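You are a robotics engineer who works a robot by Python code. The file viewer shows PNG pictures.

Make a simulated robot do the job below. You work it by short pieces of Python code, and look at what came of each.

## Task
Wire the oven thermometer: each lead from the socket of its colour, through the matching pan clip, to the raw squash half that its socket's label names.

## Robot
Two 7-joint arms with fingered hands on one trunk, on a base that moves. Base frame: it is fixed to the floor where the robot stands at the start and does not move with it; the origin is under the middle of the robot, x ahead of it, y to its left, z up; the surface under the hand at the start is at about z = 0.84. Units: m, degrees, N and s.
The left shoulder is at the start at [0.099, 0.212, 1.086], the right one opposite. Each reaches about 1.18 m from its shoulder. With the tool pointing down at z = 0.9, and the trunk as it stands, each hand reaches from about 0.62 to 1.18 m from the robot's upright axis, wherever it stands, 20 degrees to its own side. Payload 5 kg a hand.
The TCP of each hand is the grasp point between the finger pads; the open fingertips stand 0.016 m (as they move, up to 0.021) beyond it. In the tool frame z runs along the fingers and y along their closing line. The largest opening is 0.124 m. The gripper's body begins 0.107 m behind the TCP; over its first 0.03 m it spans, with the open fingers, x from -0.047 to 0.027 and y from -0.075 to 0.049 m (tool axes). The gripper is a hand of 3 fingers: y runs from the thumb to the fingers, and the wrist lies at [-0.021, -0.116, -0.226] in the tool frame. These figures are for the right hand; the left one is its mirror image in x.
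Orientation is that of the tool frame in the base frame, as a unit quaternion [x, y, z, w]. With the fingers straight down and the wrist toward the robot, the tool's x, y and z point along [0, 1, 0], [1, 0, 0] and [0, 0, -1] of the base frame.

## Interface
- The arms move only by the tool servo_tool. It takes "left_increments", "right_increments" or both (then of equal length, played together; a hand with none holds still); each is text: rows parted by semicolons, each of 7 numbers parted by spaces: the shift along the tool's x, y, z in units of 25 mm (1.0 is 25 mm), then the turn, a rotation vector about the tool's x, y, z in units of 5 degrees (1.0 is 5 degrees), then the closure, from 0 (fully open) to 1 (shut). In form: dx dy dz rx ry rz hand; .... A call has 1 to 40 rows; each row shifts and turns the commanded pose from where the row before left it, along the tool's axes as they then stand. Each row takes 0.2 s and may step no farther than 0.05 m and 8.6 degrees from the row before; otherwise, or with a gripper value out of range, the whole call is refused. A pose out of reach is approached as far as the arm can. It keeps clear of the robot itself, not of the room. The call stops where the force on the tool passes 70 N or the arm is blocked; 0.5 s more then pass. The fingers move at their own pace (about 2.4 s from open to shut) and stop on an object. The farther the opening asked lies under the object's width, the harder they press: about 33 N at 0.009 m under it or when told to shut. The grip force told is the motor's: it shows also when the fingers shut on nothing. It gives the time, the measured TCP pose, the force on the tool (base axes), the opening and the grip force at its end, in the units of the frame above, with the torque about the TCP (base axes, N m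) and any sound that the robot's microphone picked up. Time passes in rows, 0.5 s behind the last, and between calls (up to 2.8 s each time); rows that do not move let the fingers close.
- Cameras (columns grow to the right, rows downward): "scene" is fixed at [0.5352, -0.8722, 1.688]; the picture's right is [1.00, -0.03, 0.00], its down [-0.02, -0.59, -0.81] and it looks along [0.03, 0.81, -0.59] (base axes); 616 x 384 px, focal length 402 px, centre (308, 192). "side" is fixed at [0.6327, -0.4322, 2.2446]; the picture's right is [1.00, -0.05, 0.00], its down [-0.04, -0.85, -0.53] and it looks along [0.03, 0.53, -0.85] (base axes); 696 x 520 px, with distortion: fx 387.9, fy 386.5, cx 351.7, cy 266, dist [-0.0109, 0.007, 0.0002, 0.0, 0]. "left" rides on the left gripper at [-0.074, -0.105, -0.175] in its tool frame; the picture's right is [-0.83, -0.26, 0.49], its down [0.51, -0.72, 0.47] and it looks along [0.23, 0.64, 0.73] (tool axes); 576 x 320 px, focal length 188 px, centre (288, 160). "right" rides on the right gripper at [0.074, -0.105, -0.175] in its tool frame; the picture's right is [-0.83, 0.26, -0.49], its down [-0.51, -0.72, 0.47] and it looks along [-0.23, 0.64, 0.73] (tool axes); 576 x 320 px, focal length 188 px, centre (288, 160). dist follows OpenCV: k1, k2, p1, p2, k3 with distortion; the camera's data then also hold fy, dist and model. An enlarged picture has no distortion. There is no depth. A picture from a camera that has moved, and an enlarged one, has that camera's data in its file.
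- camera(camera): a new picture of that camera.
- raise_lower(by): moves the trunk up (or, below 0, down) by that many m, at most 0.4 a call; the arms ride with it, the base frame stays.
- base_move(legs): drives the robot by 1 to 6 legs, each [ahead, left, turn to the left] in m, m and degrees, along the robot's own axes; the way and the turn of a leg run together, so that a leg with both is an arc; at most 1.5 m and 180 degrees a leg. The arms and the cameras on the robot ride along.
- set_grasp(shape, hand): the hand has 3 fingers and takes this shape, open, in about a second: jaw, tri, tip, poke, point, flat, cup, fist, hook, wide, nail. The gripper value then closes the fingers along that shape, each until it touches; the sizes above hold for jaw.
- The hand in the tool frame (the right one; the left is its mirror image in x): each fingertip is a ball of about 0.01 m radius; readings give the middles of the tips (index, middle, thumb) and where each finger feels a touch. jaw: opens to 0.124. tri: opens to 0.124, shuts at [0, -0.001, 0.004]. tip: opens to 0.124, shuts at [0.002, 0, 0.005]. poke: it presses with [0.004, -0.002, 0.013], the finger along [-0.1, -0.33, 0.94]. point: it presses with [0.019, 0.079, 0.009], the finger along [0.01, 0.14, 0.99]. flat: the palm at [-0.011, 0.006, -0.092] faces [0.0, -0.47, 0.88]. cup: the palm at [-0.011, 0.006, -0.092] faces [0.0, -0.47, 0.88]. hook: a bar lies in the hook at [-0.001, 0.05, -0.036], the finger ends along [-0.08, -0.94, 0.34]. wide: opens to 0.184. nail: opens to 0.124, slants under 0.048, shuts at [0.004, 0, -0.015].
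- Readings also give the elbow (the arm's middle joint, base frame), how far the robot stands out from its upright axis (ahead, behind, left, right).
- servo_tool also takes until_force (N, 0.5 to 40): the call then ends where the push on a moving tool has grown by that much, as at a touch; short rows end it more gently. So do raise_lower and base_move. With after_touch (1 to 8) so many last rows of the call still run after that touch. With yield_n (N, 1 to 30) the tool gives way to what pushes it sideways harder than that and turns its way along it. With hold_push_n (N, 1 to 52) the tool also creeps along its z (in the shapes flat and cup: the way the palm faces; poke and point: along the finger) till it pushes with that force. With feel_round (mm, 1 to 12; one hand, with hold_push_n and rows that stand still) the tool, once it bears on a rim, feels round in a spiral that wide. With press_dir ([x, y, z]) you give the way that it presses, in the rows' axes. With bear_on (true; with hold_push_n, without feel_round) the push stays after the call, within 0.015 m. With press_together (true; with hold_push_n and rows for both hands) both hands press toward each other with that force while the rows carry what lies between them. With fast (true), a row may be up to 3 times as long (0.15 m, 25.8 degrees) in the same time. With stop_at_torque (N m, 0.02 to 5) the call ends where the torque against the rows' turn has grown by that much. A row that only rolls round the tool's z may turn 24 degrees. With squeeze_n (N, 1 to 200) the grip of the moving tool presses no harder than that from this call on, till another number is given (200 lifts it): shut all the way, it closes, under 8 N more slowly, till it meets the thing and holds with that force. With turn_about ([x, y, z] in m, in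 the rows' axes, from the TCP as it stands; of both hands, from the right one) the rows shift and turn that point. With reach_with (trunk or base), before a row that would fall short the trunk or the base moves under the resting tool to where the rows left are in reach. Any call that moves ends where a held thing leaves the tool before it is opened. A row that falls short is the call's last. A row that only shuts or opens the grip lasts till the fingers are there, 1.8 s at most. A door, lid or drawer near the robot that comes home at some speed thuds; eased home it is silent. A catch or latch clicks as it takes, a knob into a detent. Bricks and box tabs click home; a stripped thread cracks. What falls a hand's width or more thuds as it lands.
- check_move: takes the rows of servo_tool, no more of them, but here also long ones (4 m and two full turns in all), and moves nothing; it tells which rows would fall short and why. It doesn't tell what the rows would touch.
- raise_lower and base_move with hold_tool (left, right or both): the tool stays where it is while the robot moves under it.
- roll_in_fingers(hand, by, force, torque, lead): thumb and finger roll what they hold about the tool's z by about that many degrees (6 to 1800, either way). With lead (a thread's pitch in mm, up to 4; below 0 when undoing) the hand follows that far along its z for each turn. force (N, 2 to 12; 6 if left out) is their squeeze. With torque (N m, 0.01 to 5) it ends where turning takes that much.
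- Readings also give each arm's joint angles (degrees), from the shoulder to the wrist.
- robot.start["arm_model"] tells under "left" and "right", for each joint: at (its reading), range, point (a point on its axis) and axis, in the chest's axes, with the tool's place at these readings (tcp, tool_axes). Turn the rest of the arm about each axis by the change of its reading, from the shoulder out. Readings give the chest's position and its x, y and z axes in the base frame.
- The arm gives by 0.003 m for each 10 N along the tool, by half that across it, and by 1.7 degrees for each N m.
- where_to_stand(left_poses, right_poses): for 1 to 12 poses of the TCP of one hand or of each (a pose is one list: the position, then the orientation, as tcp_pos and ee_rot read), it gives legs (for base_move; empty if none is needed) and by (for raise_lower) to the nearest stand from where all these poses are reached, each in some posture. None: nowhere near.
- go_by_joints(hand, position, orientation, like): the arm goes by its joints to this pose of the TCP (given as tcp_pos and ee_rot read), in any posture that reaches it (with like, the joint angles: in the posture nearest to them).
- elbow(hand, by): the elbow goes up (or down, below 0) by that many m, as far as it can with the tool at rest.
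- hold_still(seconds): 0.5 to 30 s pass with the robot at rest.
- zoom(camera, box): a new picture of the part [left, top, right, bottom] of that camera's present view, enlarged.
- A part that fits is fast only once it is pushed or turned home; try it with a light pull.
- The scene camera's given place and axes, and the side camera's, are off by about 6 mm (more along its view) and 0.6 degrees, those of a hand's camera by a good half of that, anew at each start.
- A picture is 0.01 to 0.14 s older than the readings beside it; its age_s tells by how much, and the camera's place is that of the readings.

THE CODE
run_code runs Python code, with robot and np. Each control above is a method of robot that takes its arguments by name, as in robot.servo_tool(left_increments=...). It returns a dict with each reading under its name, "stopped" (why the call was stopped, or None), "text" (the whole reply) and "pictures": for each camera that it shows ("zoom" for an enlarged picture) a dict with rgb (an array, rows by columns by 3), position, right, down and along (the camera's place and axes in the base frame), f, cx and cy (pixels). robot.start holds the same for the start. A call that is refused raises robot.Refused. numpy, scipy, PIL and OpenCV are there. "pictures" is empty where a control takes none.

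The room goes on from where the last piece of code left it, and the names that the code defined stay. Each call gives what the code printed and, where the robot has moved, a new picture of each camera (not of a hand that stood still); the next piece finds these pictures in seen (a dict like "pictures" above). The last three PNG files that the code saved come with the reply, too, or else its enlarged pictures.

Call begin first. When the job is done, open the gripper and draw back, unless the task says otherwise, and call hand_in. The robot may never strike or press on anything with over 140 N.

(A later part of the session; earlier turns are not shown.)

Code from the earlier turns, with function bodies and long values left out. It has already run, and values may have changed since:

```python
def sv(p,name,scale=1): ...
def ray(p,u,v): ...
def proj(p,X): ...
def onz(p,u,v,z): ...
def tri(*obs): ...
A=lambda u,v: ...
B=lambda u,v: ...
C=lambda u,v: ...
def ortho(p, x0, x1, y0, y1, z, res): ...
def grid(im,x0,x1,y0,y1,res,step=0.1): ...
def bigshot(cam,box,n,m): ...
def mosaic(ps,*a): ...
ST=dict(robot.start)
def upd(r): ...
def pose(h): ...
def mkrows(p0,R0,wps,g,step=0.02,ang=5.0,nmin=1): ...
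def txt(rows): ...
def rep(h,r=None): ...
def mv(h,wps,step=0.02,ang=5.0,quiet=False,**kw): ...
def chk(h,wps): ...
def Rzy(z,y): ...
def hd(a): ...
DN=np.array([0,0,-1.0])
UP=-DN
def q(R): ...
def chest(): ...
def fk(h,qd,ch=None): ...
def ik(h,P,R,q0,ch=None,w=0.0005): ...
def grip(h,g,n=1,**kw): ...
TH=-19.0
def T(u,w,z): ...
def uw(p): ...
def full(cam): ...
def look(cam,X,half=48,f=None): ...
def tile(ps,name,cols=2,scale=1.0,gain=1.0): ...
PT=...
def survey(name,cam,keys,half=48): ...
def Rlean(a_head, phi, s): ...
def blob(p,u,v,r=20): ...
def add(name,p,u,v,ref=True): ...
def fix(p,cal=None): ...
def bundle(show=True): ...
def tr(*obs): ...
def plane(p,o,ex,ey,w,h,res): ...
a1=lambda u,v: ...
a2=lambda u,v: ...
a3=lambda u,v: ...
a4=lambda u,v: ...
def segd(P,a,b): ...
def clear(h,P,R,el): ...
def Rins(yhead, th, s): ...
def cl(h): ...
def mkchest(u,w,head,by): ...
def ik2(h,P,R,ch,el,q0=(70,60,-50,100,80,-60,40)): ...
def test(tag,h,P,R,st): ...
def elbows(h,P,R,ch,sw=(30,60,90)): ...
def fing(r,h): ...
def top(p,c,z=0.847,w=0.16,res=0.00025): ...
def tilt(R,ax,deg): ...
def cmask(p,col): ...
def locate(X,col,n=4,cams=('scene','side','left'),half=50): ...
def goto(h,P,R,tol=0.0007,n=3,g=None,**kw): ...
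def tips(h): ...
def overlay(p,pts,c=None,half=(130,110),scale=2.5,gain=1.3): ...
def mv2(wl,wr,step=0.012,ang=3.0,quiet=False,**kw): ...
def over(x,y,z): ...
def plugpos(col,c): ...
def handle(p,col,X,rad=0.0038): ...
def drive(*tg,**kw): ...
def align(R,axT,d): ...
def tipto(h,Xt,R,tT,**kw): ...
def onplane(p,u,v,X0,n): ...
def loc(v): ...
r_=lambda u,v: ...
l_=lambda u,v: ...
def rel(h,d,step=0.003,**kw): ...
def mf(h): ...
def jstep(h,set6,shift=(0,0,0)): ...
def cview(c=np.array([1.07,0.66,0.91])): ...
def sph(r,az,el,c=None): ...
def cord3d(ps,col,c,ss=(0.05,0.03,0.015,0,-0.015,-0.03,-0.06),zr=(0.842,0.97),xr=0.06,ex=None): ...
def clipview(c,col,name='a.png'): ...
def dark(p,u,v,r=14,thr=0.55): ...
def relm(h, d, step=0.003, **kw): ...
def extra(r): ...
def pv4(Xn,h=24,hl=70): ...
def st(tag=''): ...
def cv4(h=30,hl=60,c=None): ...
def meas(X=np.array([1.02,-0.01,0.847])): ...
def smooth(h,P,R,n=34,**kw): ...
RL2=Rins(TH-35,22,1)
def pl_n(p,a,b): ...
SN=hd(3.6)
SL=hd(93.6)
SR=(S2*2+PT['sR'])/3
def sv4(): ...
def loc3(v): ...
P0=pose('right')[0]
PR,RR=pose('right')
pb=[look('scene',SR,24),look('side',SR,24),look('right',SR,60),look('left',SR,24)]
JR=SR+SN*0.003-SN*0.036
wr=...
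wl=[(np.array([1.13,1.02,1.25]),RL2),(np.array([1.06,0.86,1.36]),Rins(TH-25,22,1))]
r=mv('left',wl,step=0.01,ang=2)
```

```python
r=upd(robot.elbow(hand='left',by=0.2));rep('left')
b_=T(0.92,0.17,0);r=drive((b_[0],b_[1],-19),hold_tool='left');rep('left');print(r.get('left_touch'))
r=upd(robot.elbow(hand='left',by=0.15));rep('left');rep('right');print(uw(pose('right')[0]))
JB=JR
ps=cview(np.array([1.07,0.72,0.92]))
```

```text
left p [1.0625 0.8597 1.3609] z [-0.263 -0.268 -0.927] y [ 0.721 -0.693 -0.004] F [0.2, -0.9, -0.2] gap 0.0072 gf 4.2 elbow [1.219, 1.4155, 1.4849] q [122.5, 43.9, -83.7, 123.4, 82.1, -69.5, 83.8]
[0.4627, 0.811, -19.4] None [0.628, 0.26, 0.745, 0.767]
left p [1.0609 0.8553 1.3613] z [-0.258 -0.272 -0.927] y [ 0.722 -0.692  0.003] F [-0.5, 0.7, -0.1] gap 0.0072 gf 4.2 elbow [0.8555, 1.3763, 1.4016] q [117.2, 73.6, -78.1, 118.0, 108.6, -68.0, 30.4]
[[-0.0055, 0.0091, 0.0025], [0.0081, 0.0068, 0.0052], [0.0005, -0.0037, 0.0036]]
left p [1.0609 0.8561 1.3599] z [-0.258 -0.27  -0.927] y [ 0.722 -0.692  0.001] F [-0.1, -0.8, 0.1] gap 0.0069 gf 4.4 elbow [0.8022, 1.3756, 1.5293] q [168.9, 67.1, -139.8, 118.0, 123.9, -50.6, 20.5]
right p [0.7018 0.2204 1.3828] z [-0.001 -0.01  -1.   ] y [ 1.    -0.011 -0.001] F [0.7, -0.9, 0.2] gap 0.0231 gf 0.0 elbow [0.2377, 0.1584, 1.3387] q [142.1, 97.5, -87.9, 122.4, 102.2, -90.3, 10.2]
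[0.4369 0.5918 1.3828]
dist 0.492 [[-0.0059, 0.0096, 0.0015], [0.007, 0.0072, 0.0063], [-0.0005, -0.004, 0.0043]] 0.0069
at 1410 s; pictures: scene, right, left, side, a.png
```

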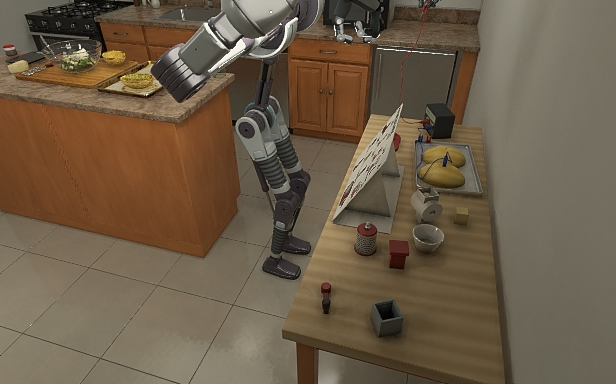

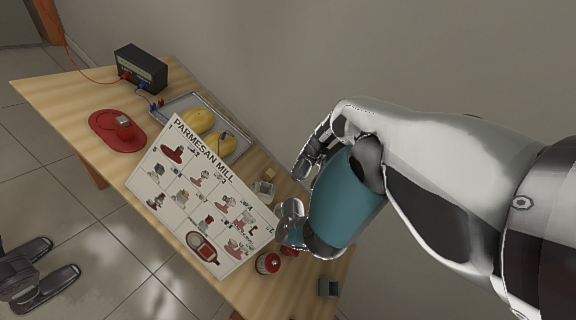

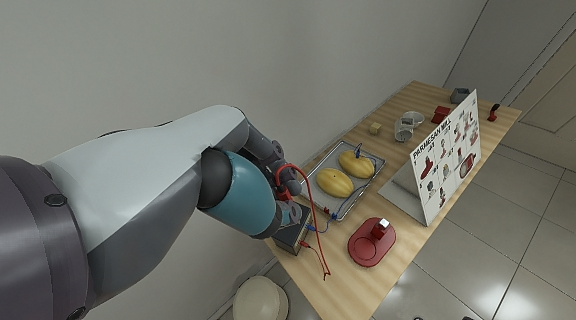

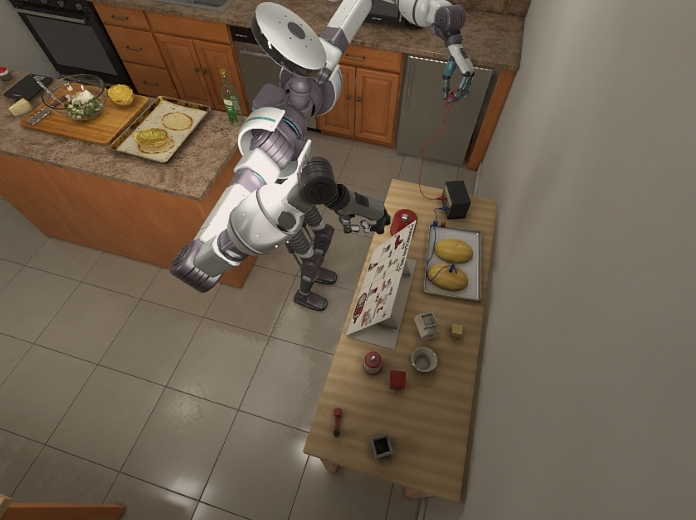

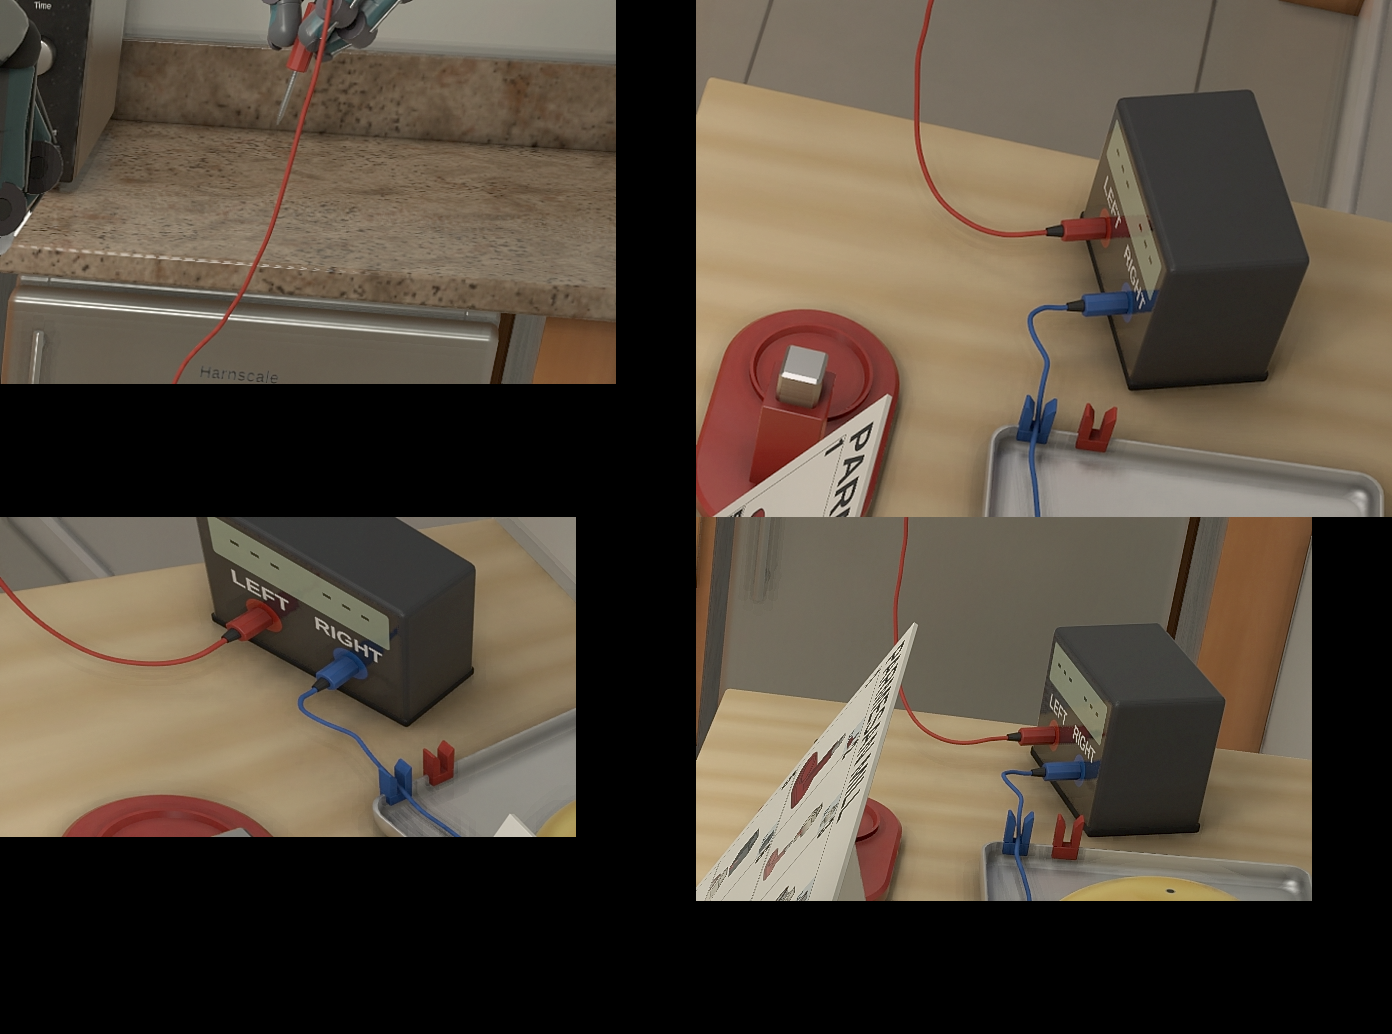

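```python
RW=Rins(TH-45,22,1)
wl=[(sph(0.55,200,72),Rins(TH-35,22,1)),(sph(0.585,232,60),RW)]
print(np.round([w_[0] for w_ in wl],3),chk('left',wl)['text'])
r=mv('left',wl,step=0.008,ang=2,until_force=2);cl('left');print(r.get('left_touch'),mf('left'))
PL,RLc=pose('left')
ps=[look('side',PL,40),look('side',np.array([1.07,0.72,0.92]),45),look('left',PL,80),look('right',np.array([1.07,0.72,0.92]),60)]
tile(ps,'a.png',2,1.0,1.3)
```

```text
[[0.936 0.724 1.398]
 [0.915 0.552 1.382]] every row is in reach
left fingertips at the last pose, as now bent (base frame): [[0.909, 0.534, 1.384], [0.928, 0.544, 1.374], [0.908, 0.561, 1.381]]
left p [0.9158 0.5505 1.3829] z [-0.338 -0.166 -0.926] y [ 0.444 -0.896 -0.002] F [0.6, 0.1, -0.4] gap 0.0069 gf 6.2 elbow [0.9381, 1.1407, 1.607] q [143.6, 36.4, -106.9, 115.2, 120.7, -42.7, 36.1]
left card/wall clearance [0.317 0.325]
[[-0.0051, 0.0087, 0.0023], [0.0075, 0.0067, 0.0064], [0.0003, -0.0038, 0.0059]] [ 0.21  0.3  -0.9 ]
at 1426 s; pictures: scene, left, side, a.png
```

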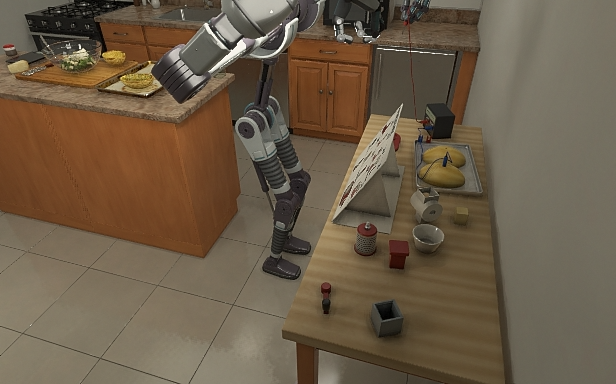

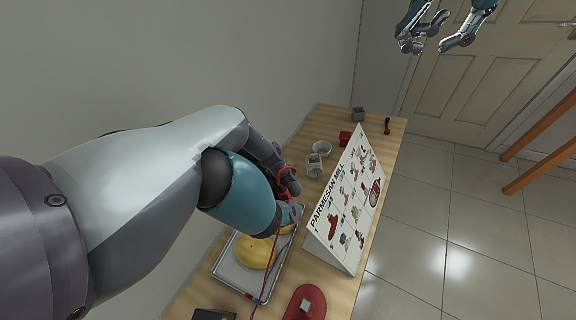

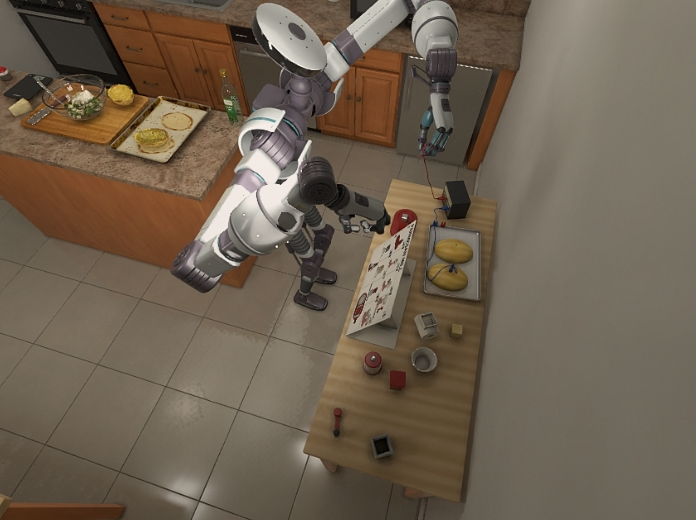

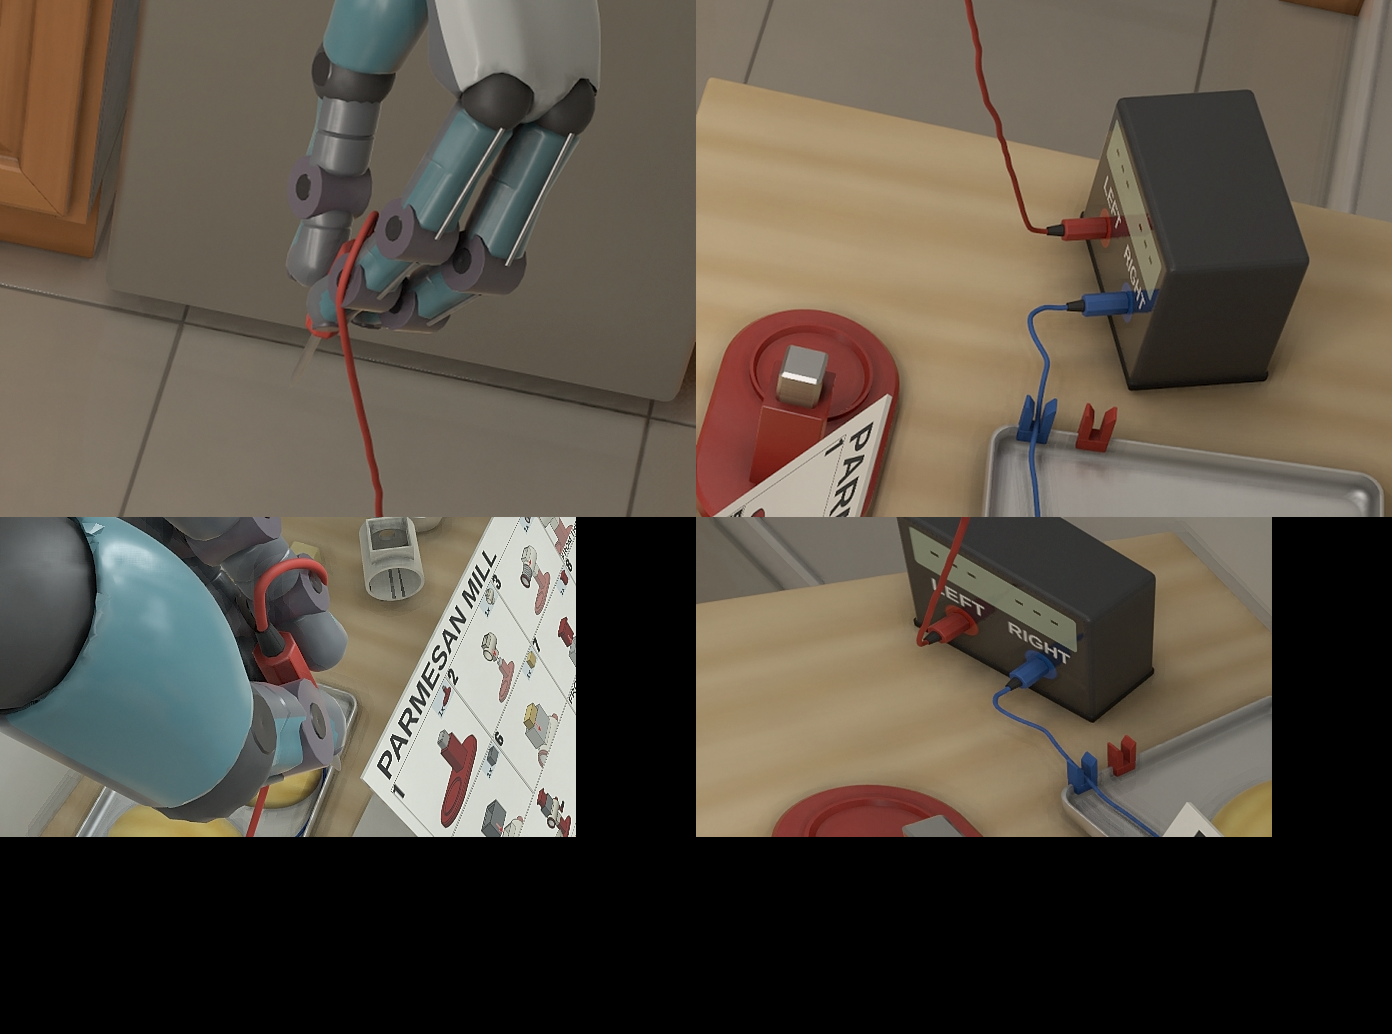

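```python
wl=[(sph(0.573,236,58),RW),(sph(0.570,250,50),RW),(sph(0.568,263,41),RW),(sph(0.564,271,33),RW)]
print(np.round([w_[0] for w_ in wl],3),chk('left',wl)['text'])
r=mv('left',wl,step=0.007,ang=2,until_force=2);cl('left');print(r.get('left_touch'),mf('left'))
c1=np.array([1.1012,0.6376,0.878])
ps=cview(np.array([1.09,0.68,0.91]))
o=cord3d(ps[1:],'r',c1,ss=(0.09,0.05,0.03,-0.03,-0.06),zr=(0.86,1.0))
```

```text
[[0.926 0.53  1.361]
 [0.97  0.438 1.312]
 [1.043 0.357 1.248]
 [1.104 0.309 1.182]] every row is in reach
left fingertips at the last pose, as now bent (base frame): [[1.098, 0.293, 1.182], [1.118, 0.303, 1.173], [1.097, 0.319, 1.18]]
left p [1.104  0.3114 1.1821] z [-0.34  -0.168 -0.926] y [ 0.443 -0.897  0.   ] F [-0.3, -1.0, -0.4] gap 0.0028 gf 3.7 elbow [1.0098, 0.879, 1.4355] q [114.6, 7.9, -105.3, 68.0, 119.8, -41.1, 13.2]
left card/wall clearance [0.243 0.069]
[[-0.0062, 0.0079, 0.0019], [0.0065, 0.0067, 0.0073], [0.0001, -0.0045, 0.0048]] [-0.17  0.3  -0.35]
dist 0.562 [[-0.0061, 0.0073, 0.0018], [0.0061, 0.0068, 0.0072], [-0.0006, -0.0034, 0.0047]] 0.0028
s +0.090 across -39.0 mm z 0.8980 cost 1.5
s +0.050 across -16.5 mm z 0.9120 cost 3.1
s +0.030 across -16.0 mm z 0.9225 cost 2.8
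s -0.030 across -3.5 mm z 0.9610 cost 0.8
s -0.060 across -1.5 mm z 0.9810 cost 2.1
at 1443 s; pictures: scene, left, side, a.png
```

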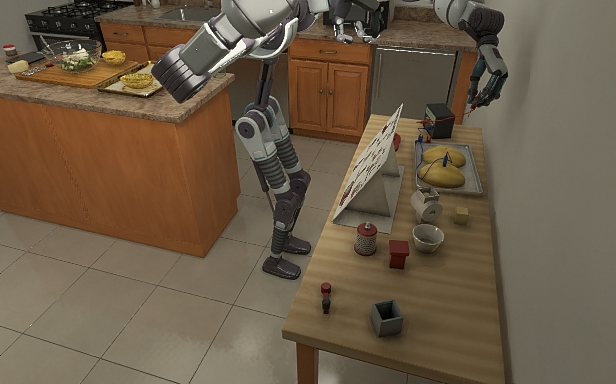

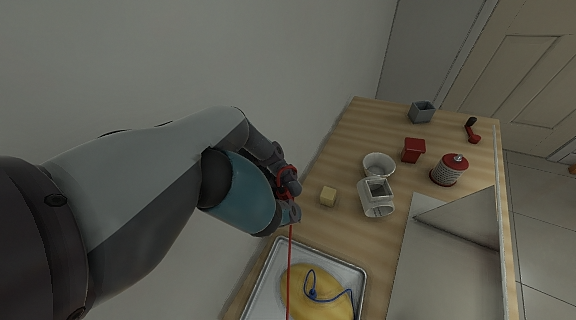

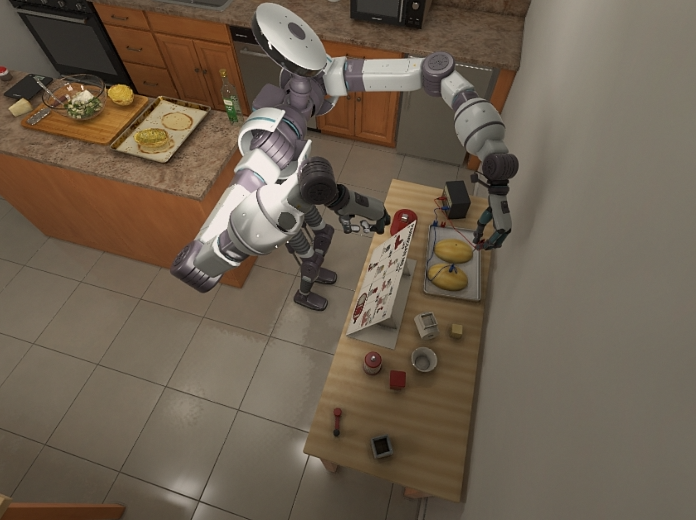

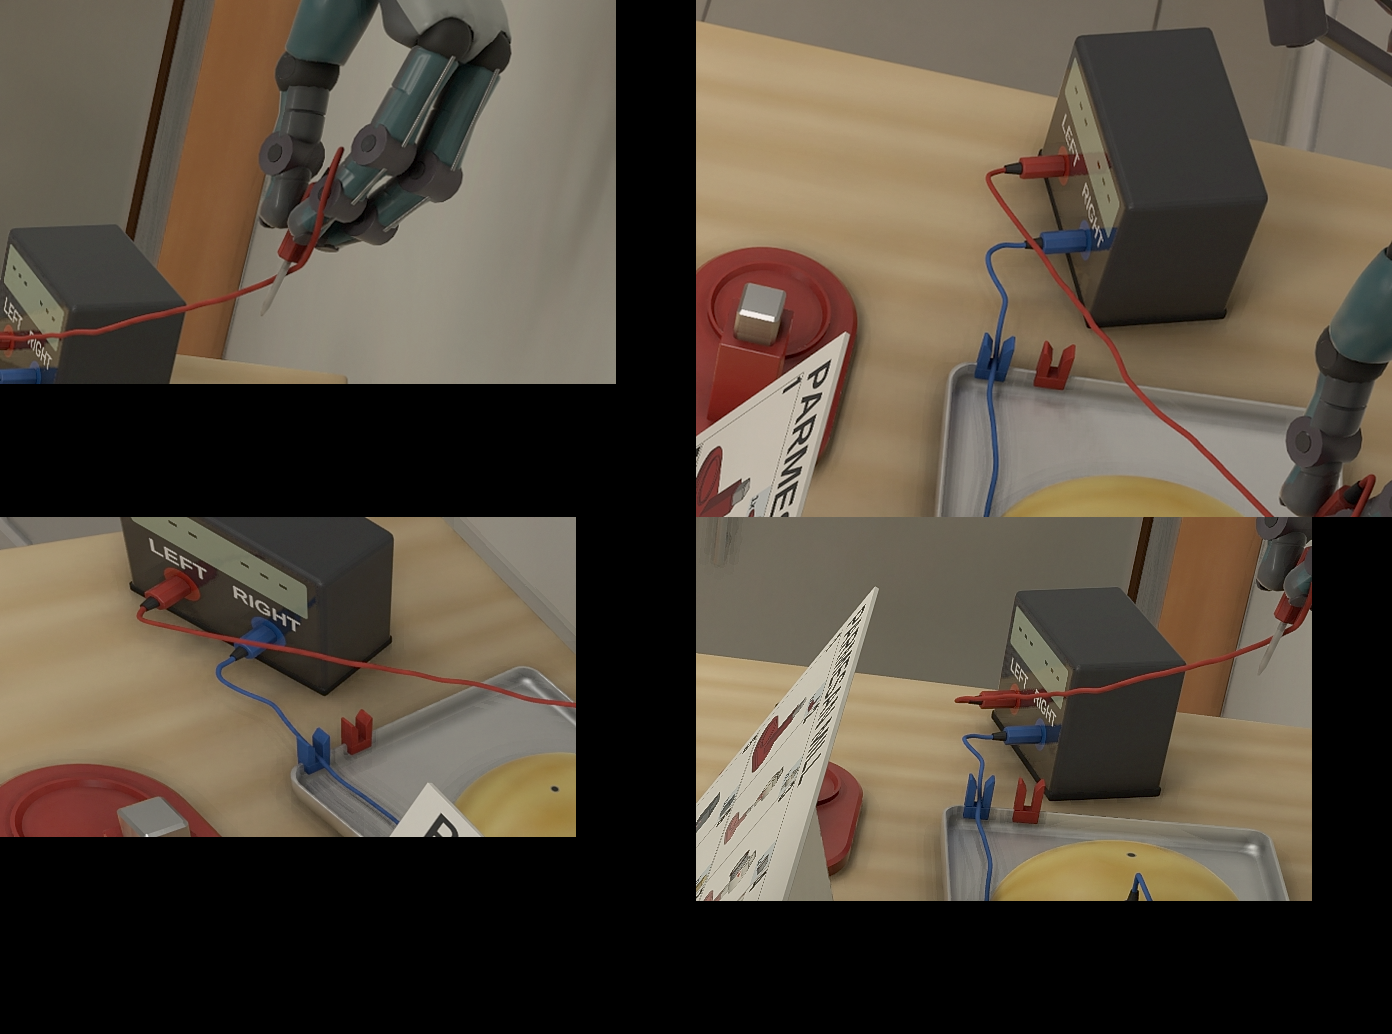

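```python
wl=[(sph(0.556,273,26),RW),(sph(0.548,274,19),RW)]
print(np.round([w_[0] for w_ in wl],3),chk('left',wl)['text'])
r=mv('left',wl,step=0.006,ang=2,until_force=2);cl('left');print(r.get('left_touch'),mf('left'))
ps=cview(np.array([1.10,0.62,0.91]))
o=cord3d(ps[1:],'r',c1,ss=(0.09,0.05,0.03,-0.03,-0.06),zr=(0.86,1.0))
```

```text
[[1.122 0.283 1.119]
 [1.132 0.265 1.053]] every row is in reach
left fingertips at the last pose, as now bent (base frame): [[1.125, 0.249, 1.054], [1.145, 0.259, 1.045], [1.124, 0.276, 1.051]]
left p [1.1319 0.2644 1.0528] z [-0.337 -0.166 -0.927] y [ 0.435 -0.9    0.003] F [-0.5, -0.2, -0.4] gap 0.0028 gf 4.6 elbow [0.9919, 0.8072, 1.3402] q [103.0, -0.7, -105.3, 51.1, 121.3, -39.7, 1.1]
left card/wall clearance [0.198 0.028]
[[-0.0063, 0.0081, 0.0018], [0.0063, 0.0069, 0.007], [-0.0006, -0.0044, 0.005]] [-0.1   0.24 -0.05]
dist 0.549 [[-0.0046, 0.0085, 0.0017], [0.0058, 0.007, 0.0066], [0.0002, -0.0034, 0.0046]] 0.0028
s +0.090 across -43.0 mm z 0.8875 cost 0.9
s +0.050 across -29.5 mm z 0.8945 cost 0.7
s +0.030 across -23.0 mm z 0.8985 cost 0.6
s -0.030 across -6.0 mm z 0.9120 cost 1.9
s -0.060 across +10.0 mm z 0.9130 cost 0.6
at 1450 s; pictures: scene, left, side, a.png
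```

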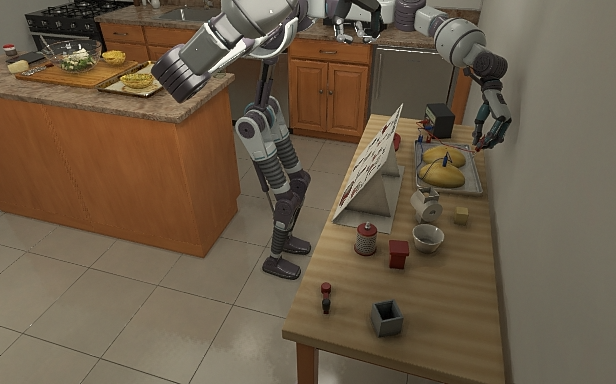

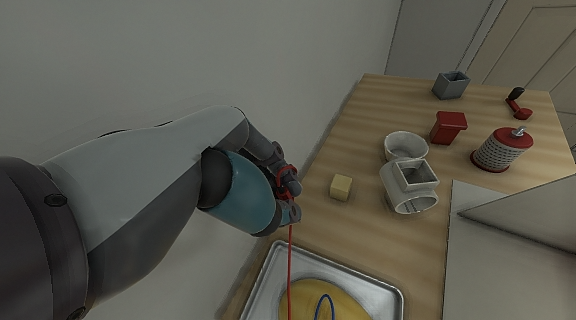

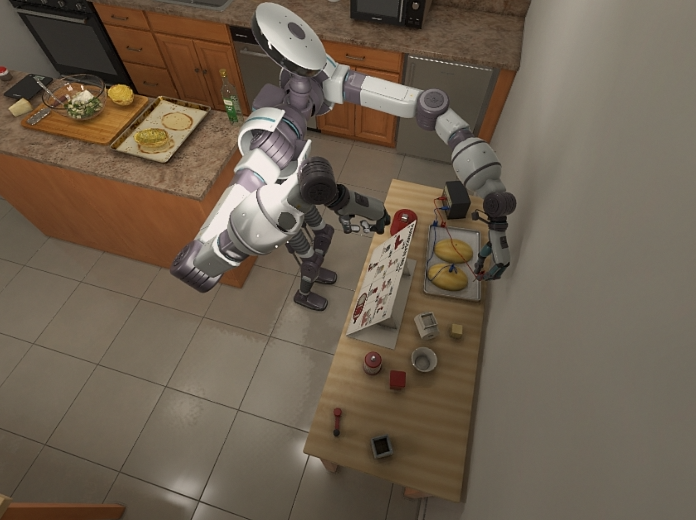

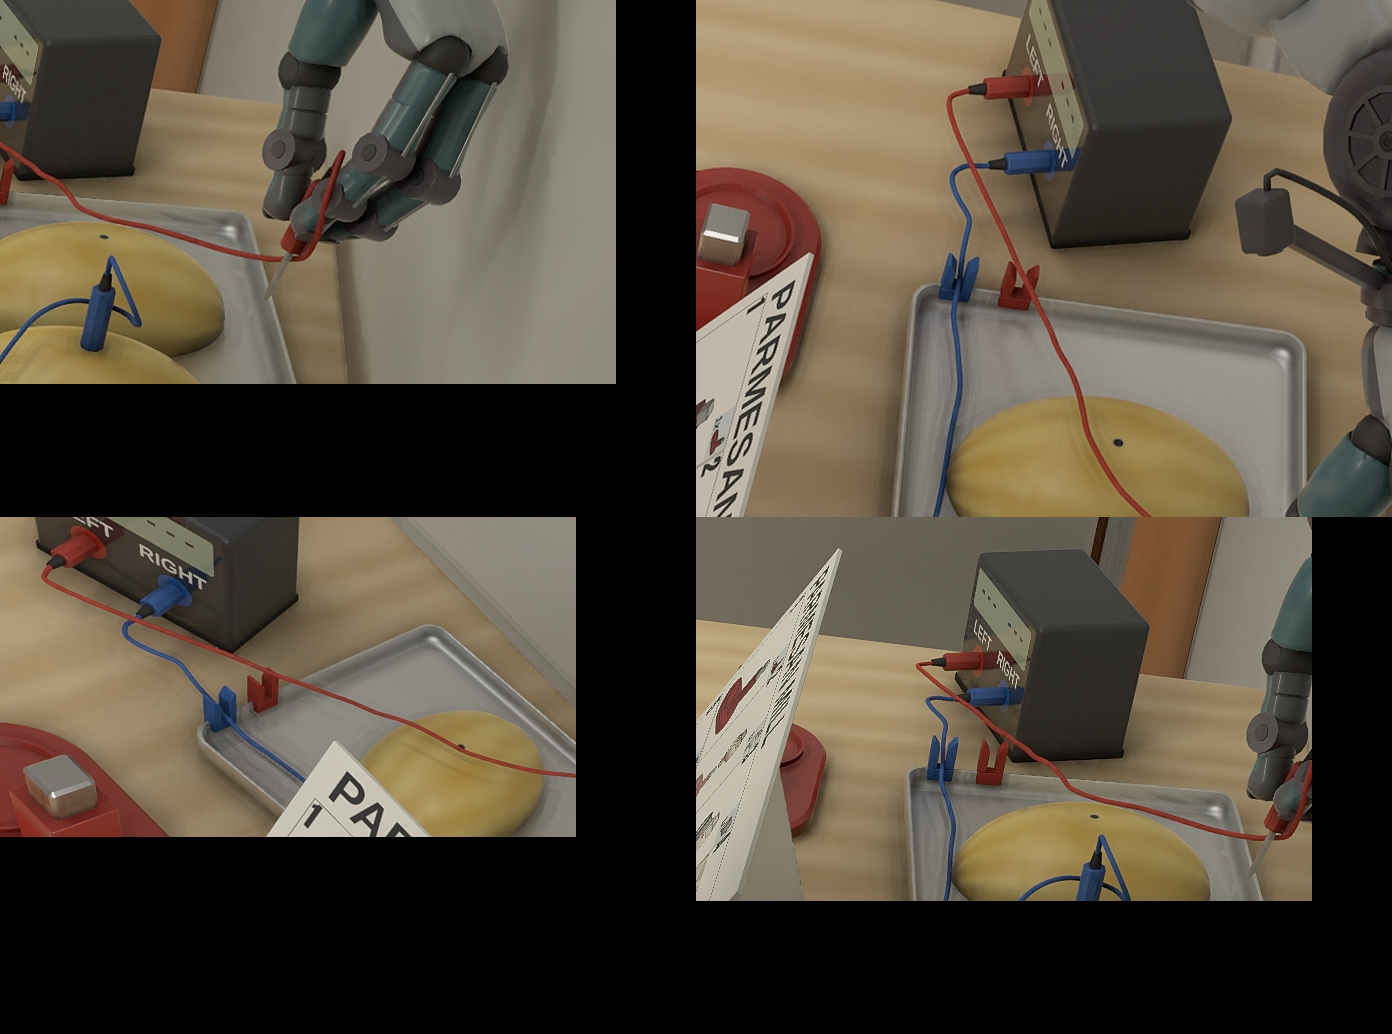

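```python
r=mv('left',[(np.array([1.135,0.33,1.04]),RW)],step=0.005,until_force=2.5);cl('left');print(r.get('left_touch'),ST['left_finger_gap'])
PL,RLc=pose('left')
Xn=PL+[-0.01,0,-0.025]
pn=[look('scene',Xn,24),look('side',Xn,26),look('left',Xn,40),look('right',Xn,22)]
tile(pn,'b.png',2,1.0,1.3)
ps=cview(np.array([1.10,0.55,0.91]))
```

```text
left p [1.1339 0.3297 1.0427] z [-0.334 -0.159 -0.929] y [ 0.436 -0.9   -0.002] F [0.6, 0.7, -0.5] gap 0.0028 gf 4.5 elbow [1.0164, 0.8764, 1.3528] q [104.7, 7.9, -107.7, 63.2, 119.0, -36.2, 4.3]
left card/wall clearance [0.185 0.047]
[[-0.0055, 0.008, 0.0023], [0.006, 0.007, 0.0066], [0.0002, -0.0044, 0.0049]] 0.0028
dist 0.484 [[-0.0055, 0.008, 0.0023], [0.006, 0.007, 0.0066], [0.0002, -0.0044, 0.0049]] 0.0028
at 1454 s; pictures: scene, left, side, b.png, a.png
```

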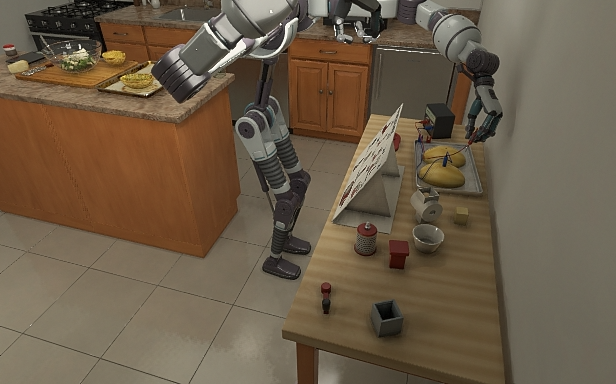

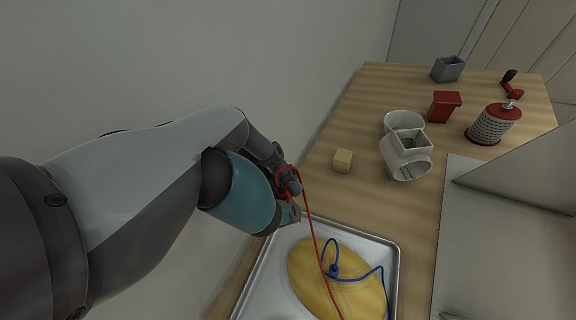

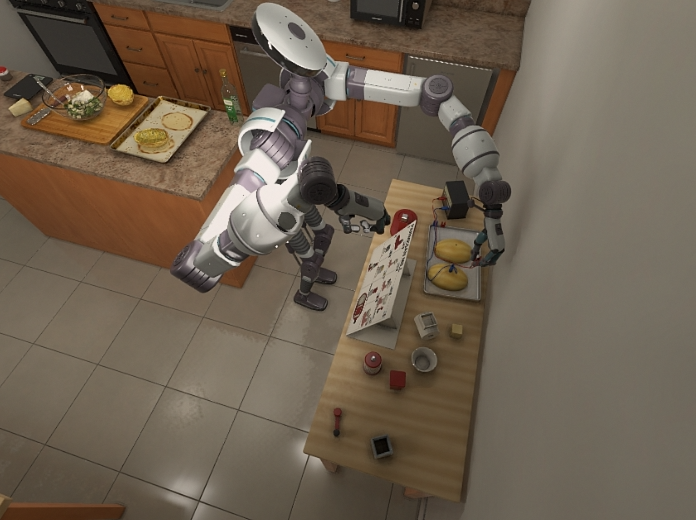

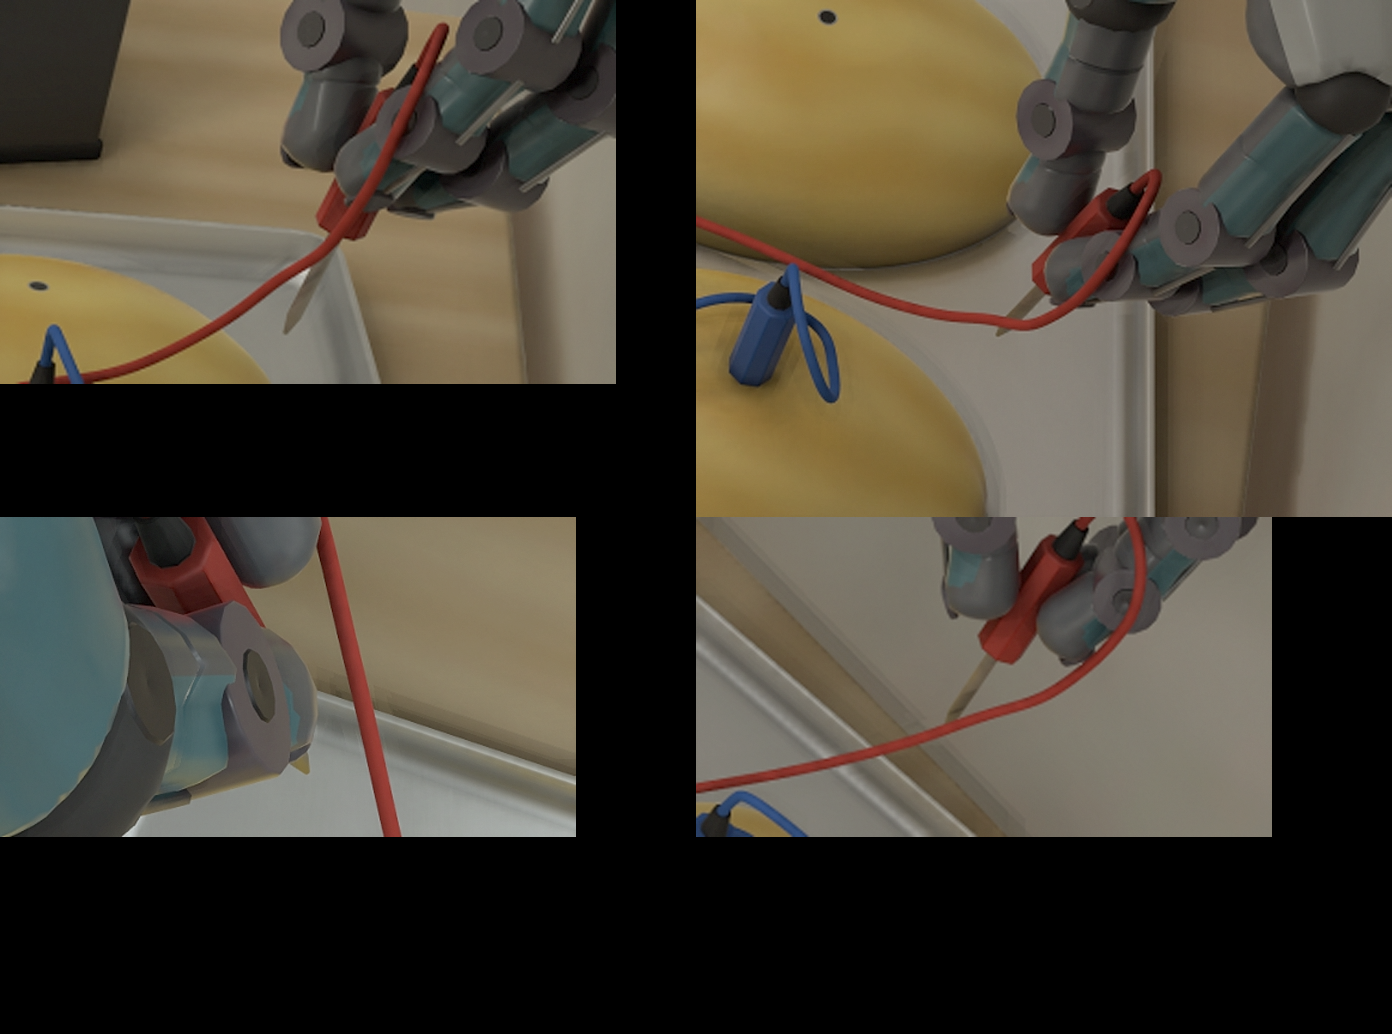

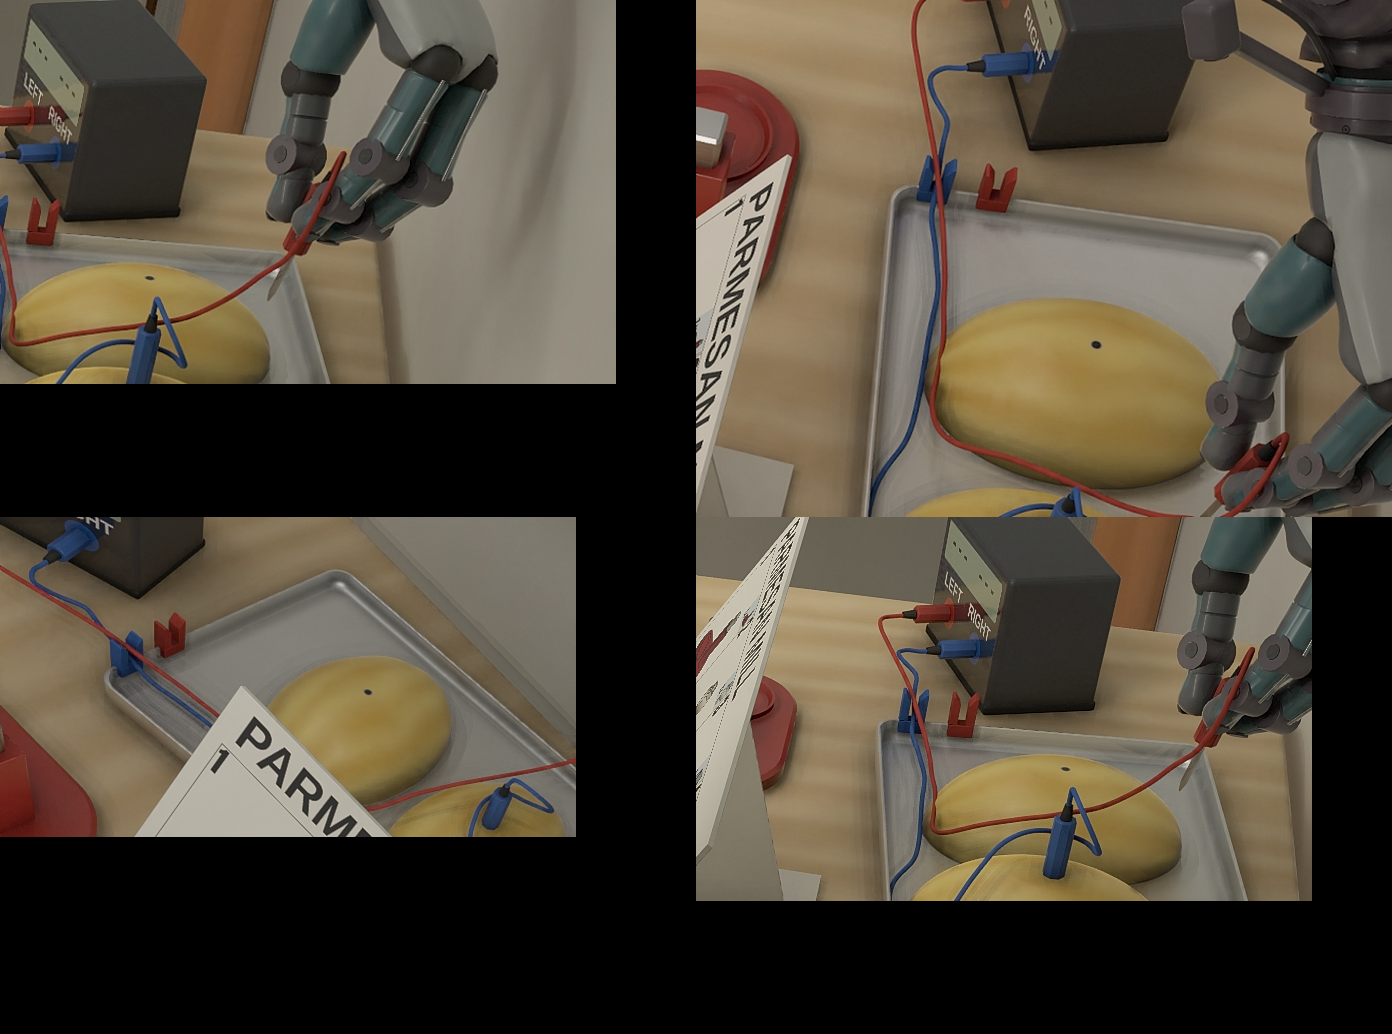

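```python
tip_,e1=tr((pn[0],286,334),(pn[1],997-696,335),(pn[2],307,773-517),(pn[3],946-696,724-517))
rear,e2=tr((pn[1],1137-696,191),(pn[3],1079-696,527-517),(pn[2],157,520-517))
print(tip_,e1,rear,e2,np.linalg.norm(tip_-rear))
ax=(tip_-rear)/np.linalg.norm(tip_-rear);print(ax,np.degrees(np.arccos(-ax[2])))
tipT=RLc.T@(tip_-PL);axT=RLc.T@ax;print(tipT,axT)
for yh in (-20,-35,-50):
    R_=align(Rins(TH+yh,22,1),axT,DN);print(R_[:,2].round(2))
    P_=PT['hL']+[0,0,-0.034]-R_@tipT
    test('%d'%yh,'left',P_,R_,(0.92,0.17,-19,0.26))
```

```text
[1.1247 0.329  0.9815] [0.5 0.5 0.3 0.8] [1.1403 0.3238 1.0637] [1.  0.8 1.1] 0.08389429687998946
[-0.1854  0.0616 -0.9807] 11.263639474533552
[ 0.0147 -0.0032  0.0601] [ 0.2333 -0.1338  0.9631]
[-0.05 -0.26 -0.96]
-20 (0.92, 0.17, -19, 0.26) D 0.66 [ 110.   23. -128.   98.   30.  -29.  105.] err 0.000 margin 19 el [1.29 0.64 1.38] clear [0.083 0.119]
-20 (0.92, 0.17, -19, 0.26) D 0.66 [ 87.  31. -96.  98.  38. -43.  72.] err 0.000 margin 46 el [1.35 0.6  1.23] clear [0.083 0.119]
[-0.12 -0.24 -0.96]
-35 (0.92, 0.17, -19, 0.26) D 0.68 [ 109.   24. -127.   93.   47.  -14.   76.] err 0.000 margin 20 el [1.3  0.64 1.37] clear [0.119 0.121]
-35 (0.92, 0.17, -19, 0.26) D 0.68 [ 87.  32. -95.  93.  58. -33.  42.] err 0.000 margin 51 el [1.35 0.6  1.23] clear [0.119 0.121]
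[-0.18 -0.2  -0.96]
-50 (0.92, 0.17, -19, 0.26) D 0.72 [ 108.   24. -126.   87.  125.  -11.  -12.] err 0.000 margin 21 el [1.3  0.64 1.37] clear [0.154 0.127]
-50 (0.92, 0.17, -19, 0.26) D 0.72 [ 87.  31. -94.  87.  88. -32.   4.] err 0.000 margin 53 el [1.35 0.61 1.23] clear [0.154 0.127]
at 1454 s; pictures: none, as the robot has not moved
```

```python
RI=align(Rins(TH-22,22,1),axT,DN)
Ph=PT['hL']+[0,0,0.022]-RI@tipT;print(Ph)
wl=[(np.array([1.14,0.42,1.03]),RI),(Ph+UP*0.02,RI)]
print(chk('left',wl)['text'])
r=mv('left',wl,step=0.005,ang=1.5,until_force=2.5);cl('left');print(r.get('left_touch'),ST['left_finger_gap'])
goto('left',Ph,RI,step=0.004,n=2)
PL,RLc=pose('left')
Xn=PT['hL']+[0,0,0.03]
pn=[look('scene',Xn,22),look('side',Xn,24),look('left',PT['hL']+[0,0,0.01],40),look('right',Xn,22)]
tile(pn,'b.png',2,1.0,1.3)
ps=cview(np.array([1.08,0.55,0.91]))
```

```text
[1.1232 0.5035 0.9833]
every row is in reach
left fingertips at the last pose, as now bent (base frame): [[1.124, 0.486, 1.003], [1.14, 0.503, 0.997], [1.113, 0.511, 0.998]]
left p [1.1233 0.5043 1.0027] z [-0.059 -0.26  -0.964] y [ 0.742 -0.657  0.132] F [0.2, -0.1, -0.6] gap 0.0028 gf 4.1 elbow [1.0296, 1.0484, 1.392] q [111.0, 28.2, -119.4, 101.6, 43.2, -32.3, 87.3]
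left card/wall clearance [0.107 0.119]
[[-0.0058, 0.0073, 0.0031], [0.0057, 0.0071, 0.0073], [-0.0014, -0.0041, 0.005]] 0.0028
left p [1.1242 0.5031 0.9822] z [-0.058 -0.262 -0.963] y [ 0.744 -0.655  0.133] F [0.6, -0.4, 0.2] gap 0.0028 gf 4.0 elbow [1.0331, 1.0482, 1.3822] q [109.0, 28.1, -119.3, 100.8, 40.2, -32.1, 89.2]
dist 0.3 [[-0.0064, 0.0082, 0.0032], [0.0067, 0.0069, 0.0069], [-0.0014, -0.0041, 0.0045]] 0.0028
at 1464 s; pictures: scene, left, side, b.png, a.png
```

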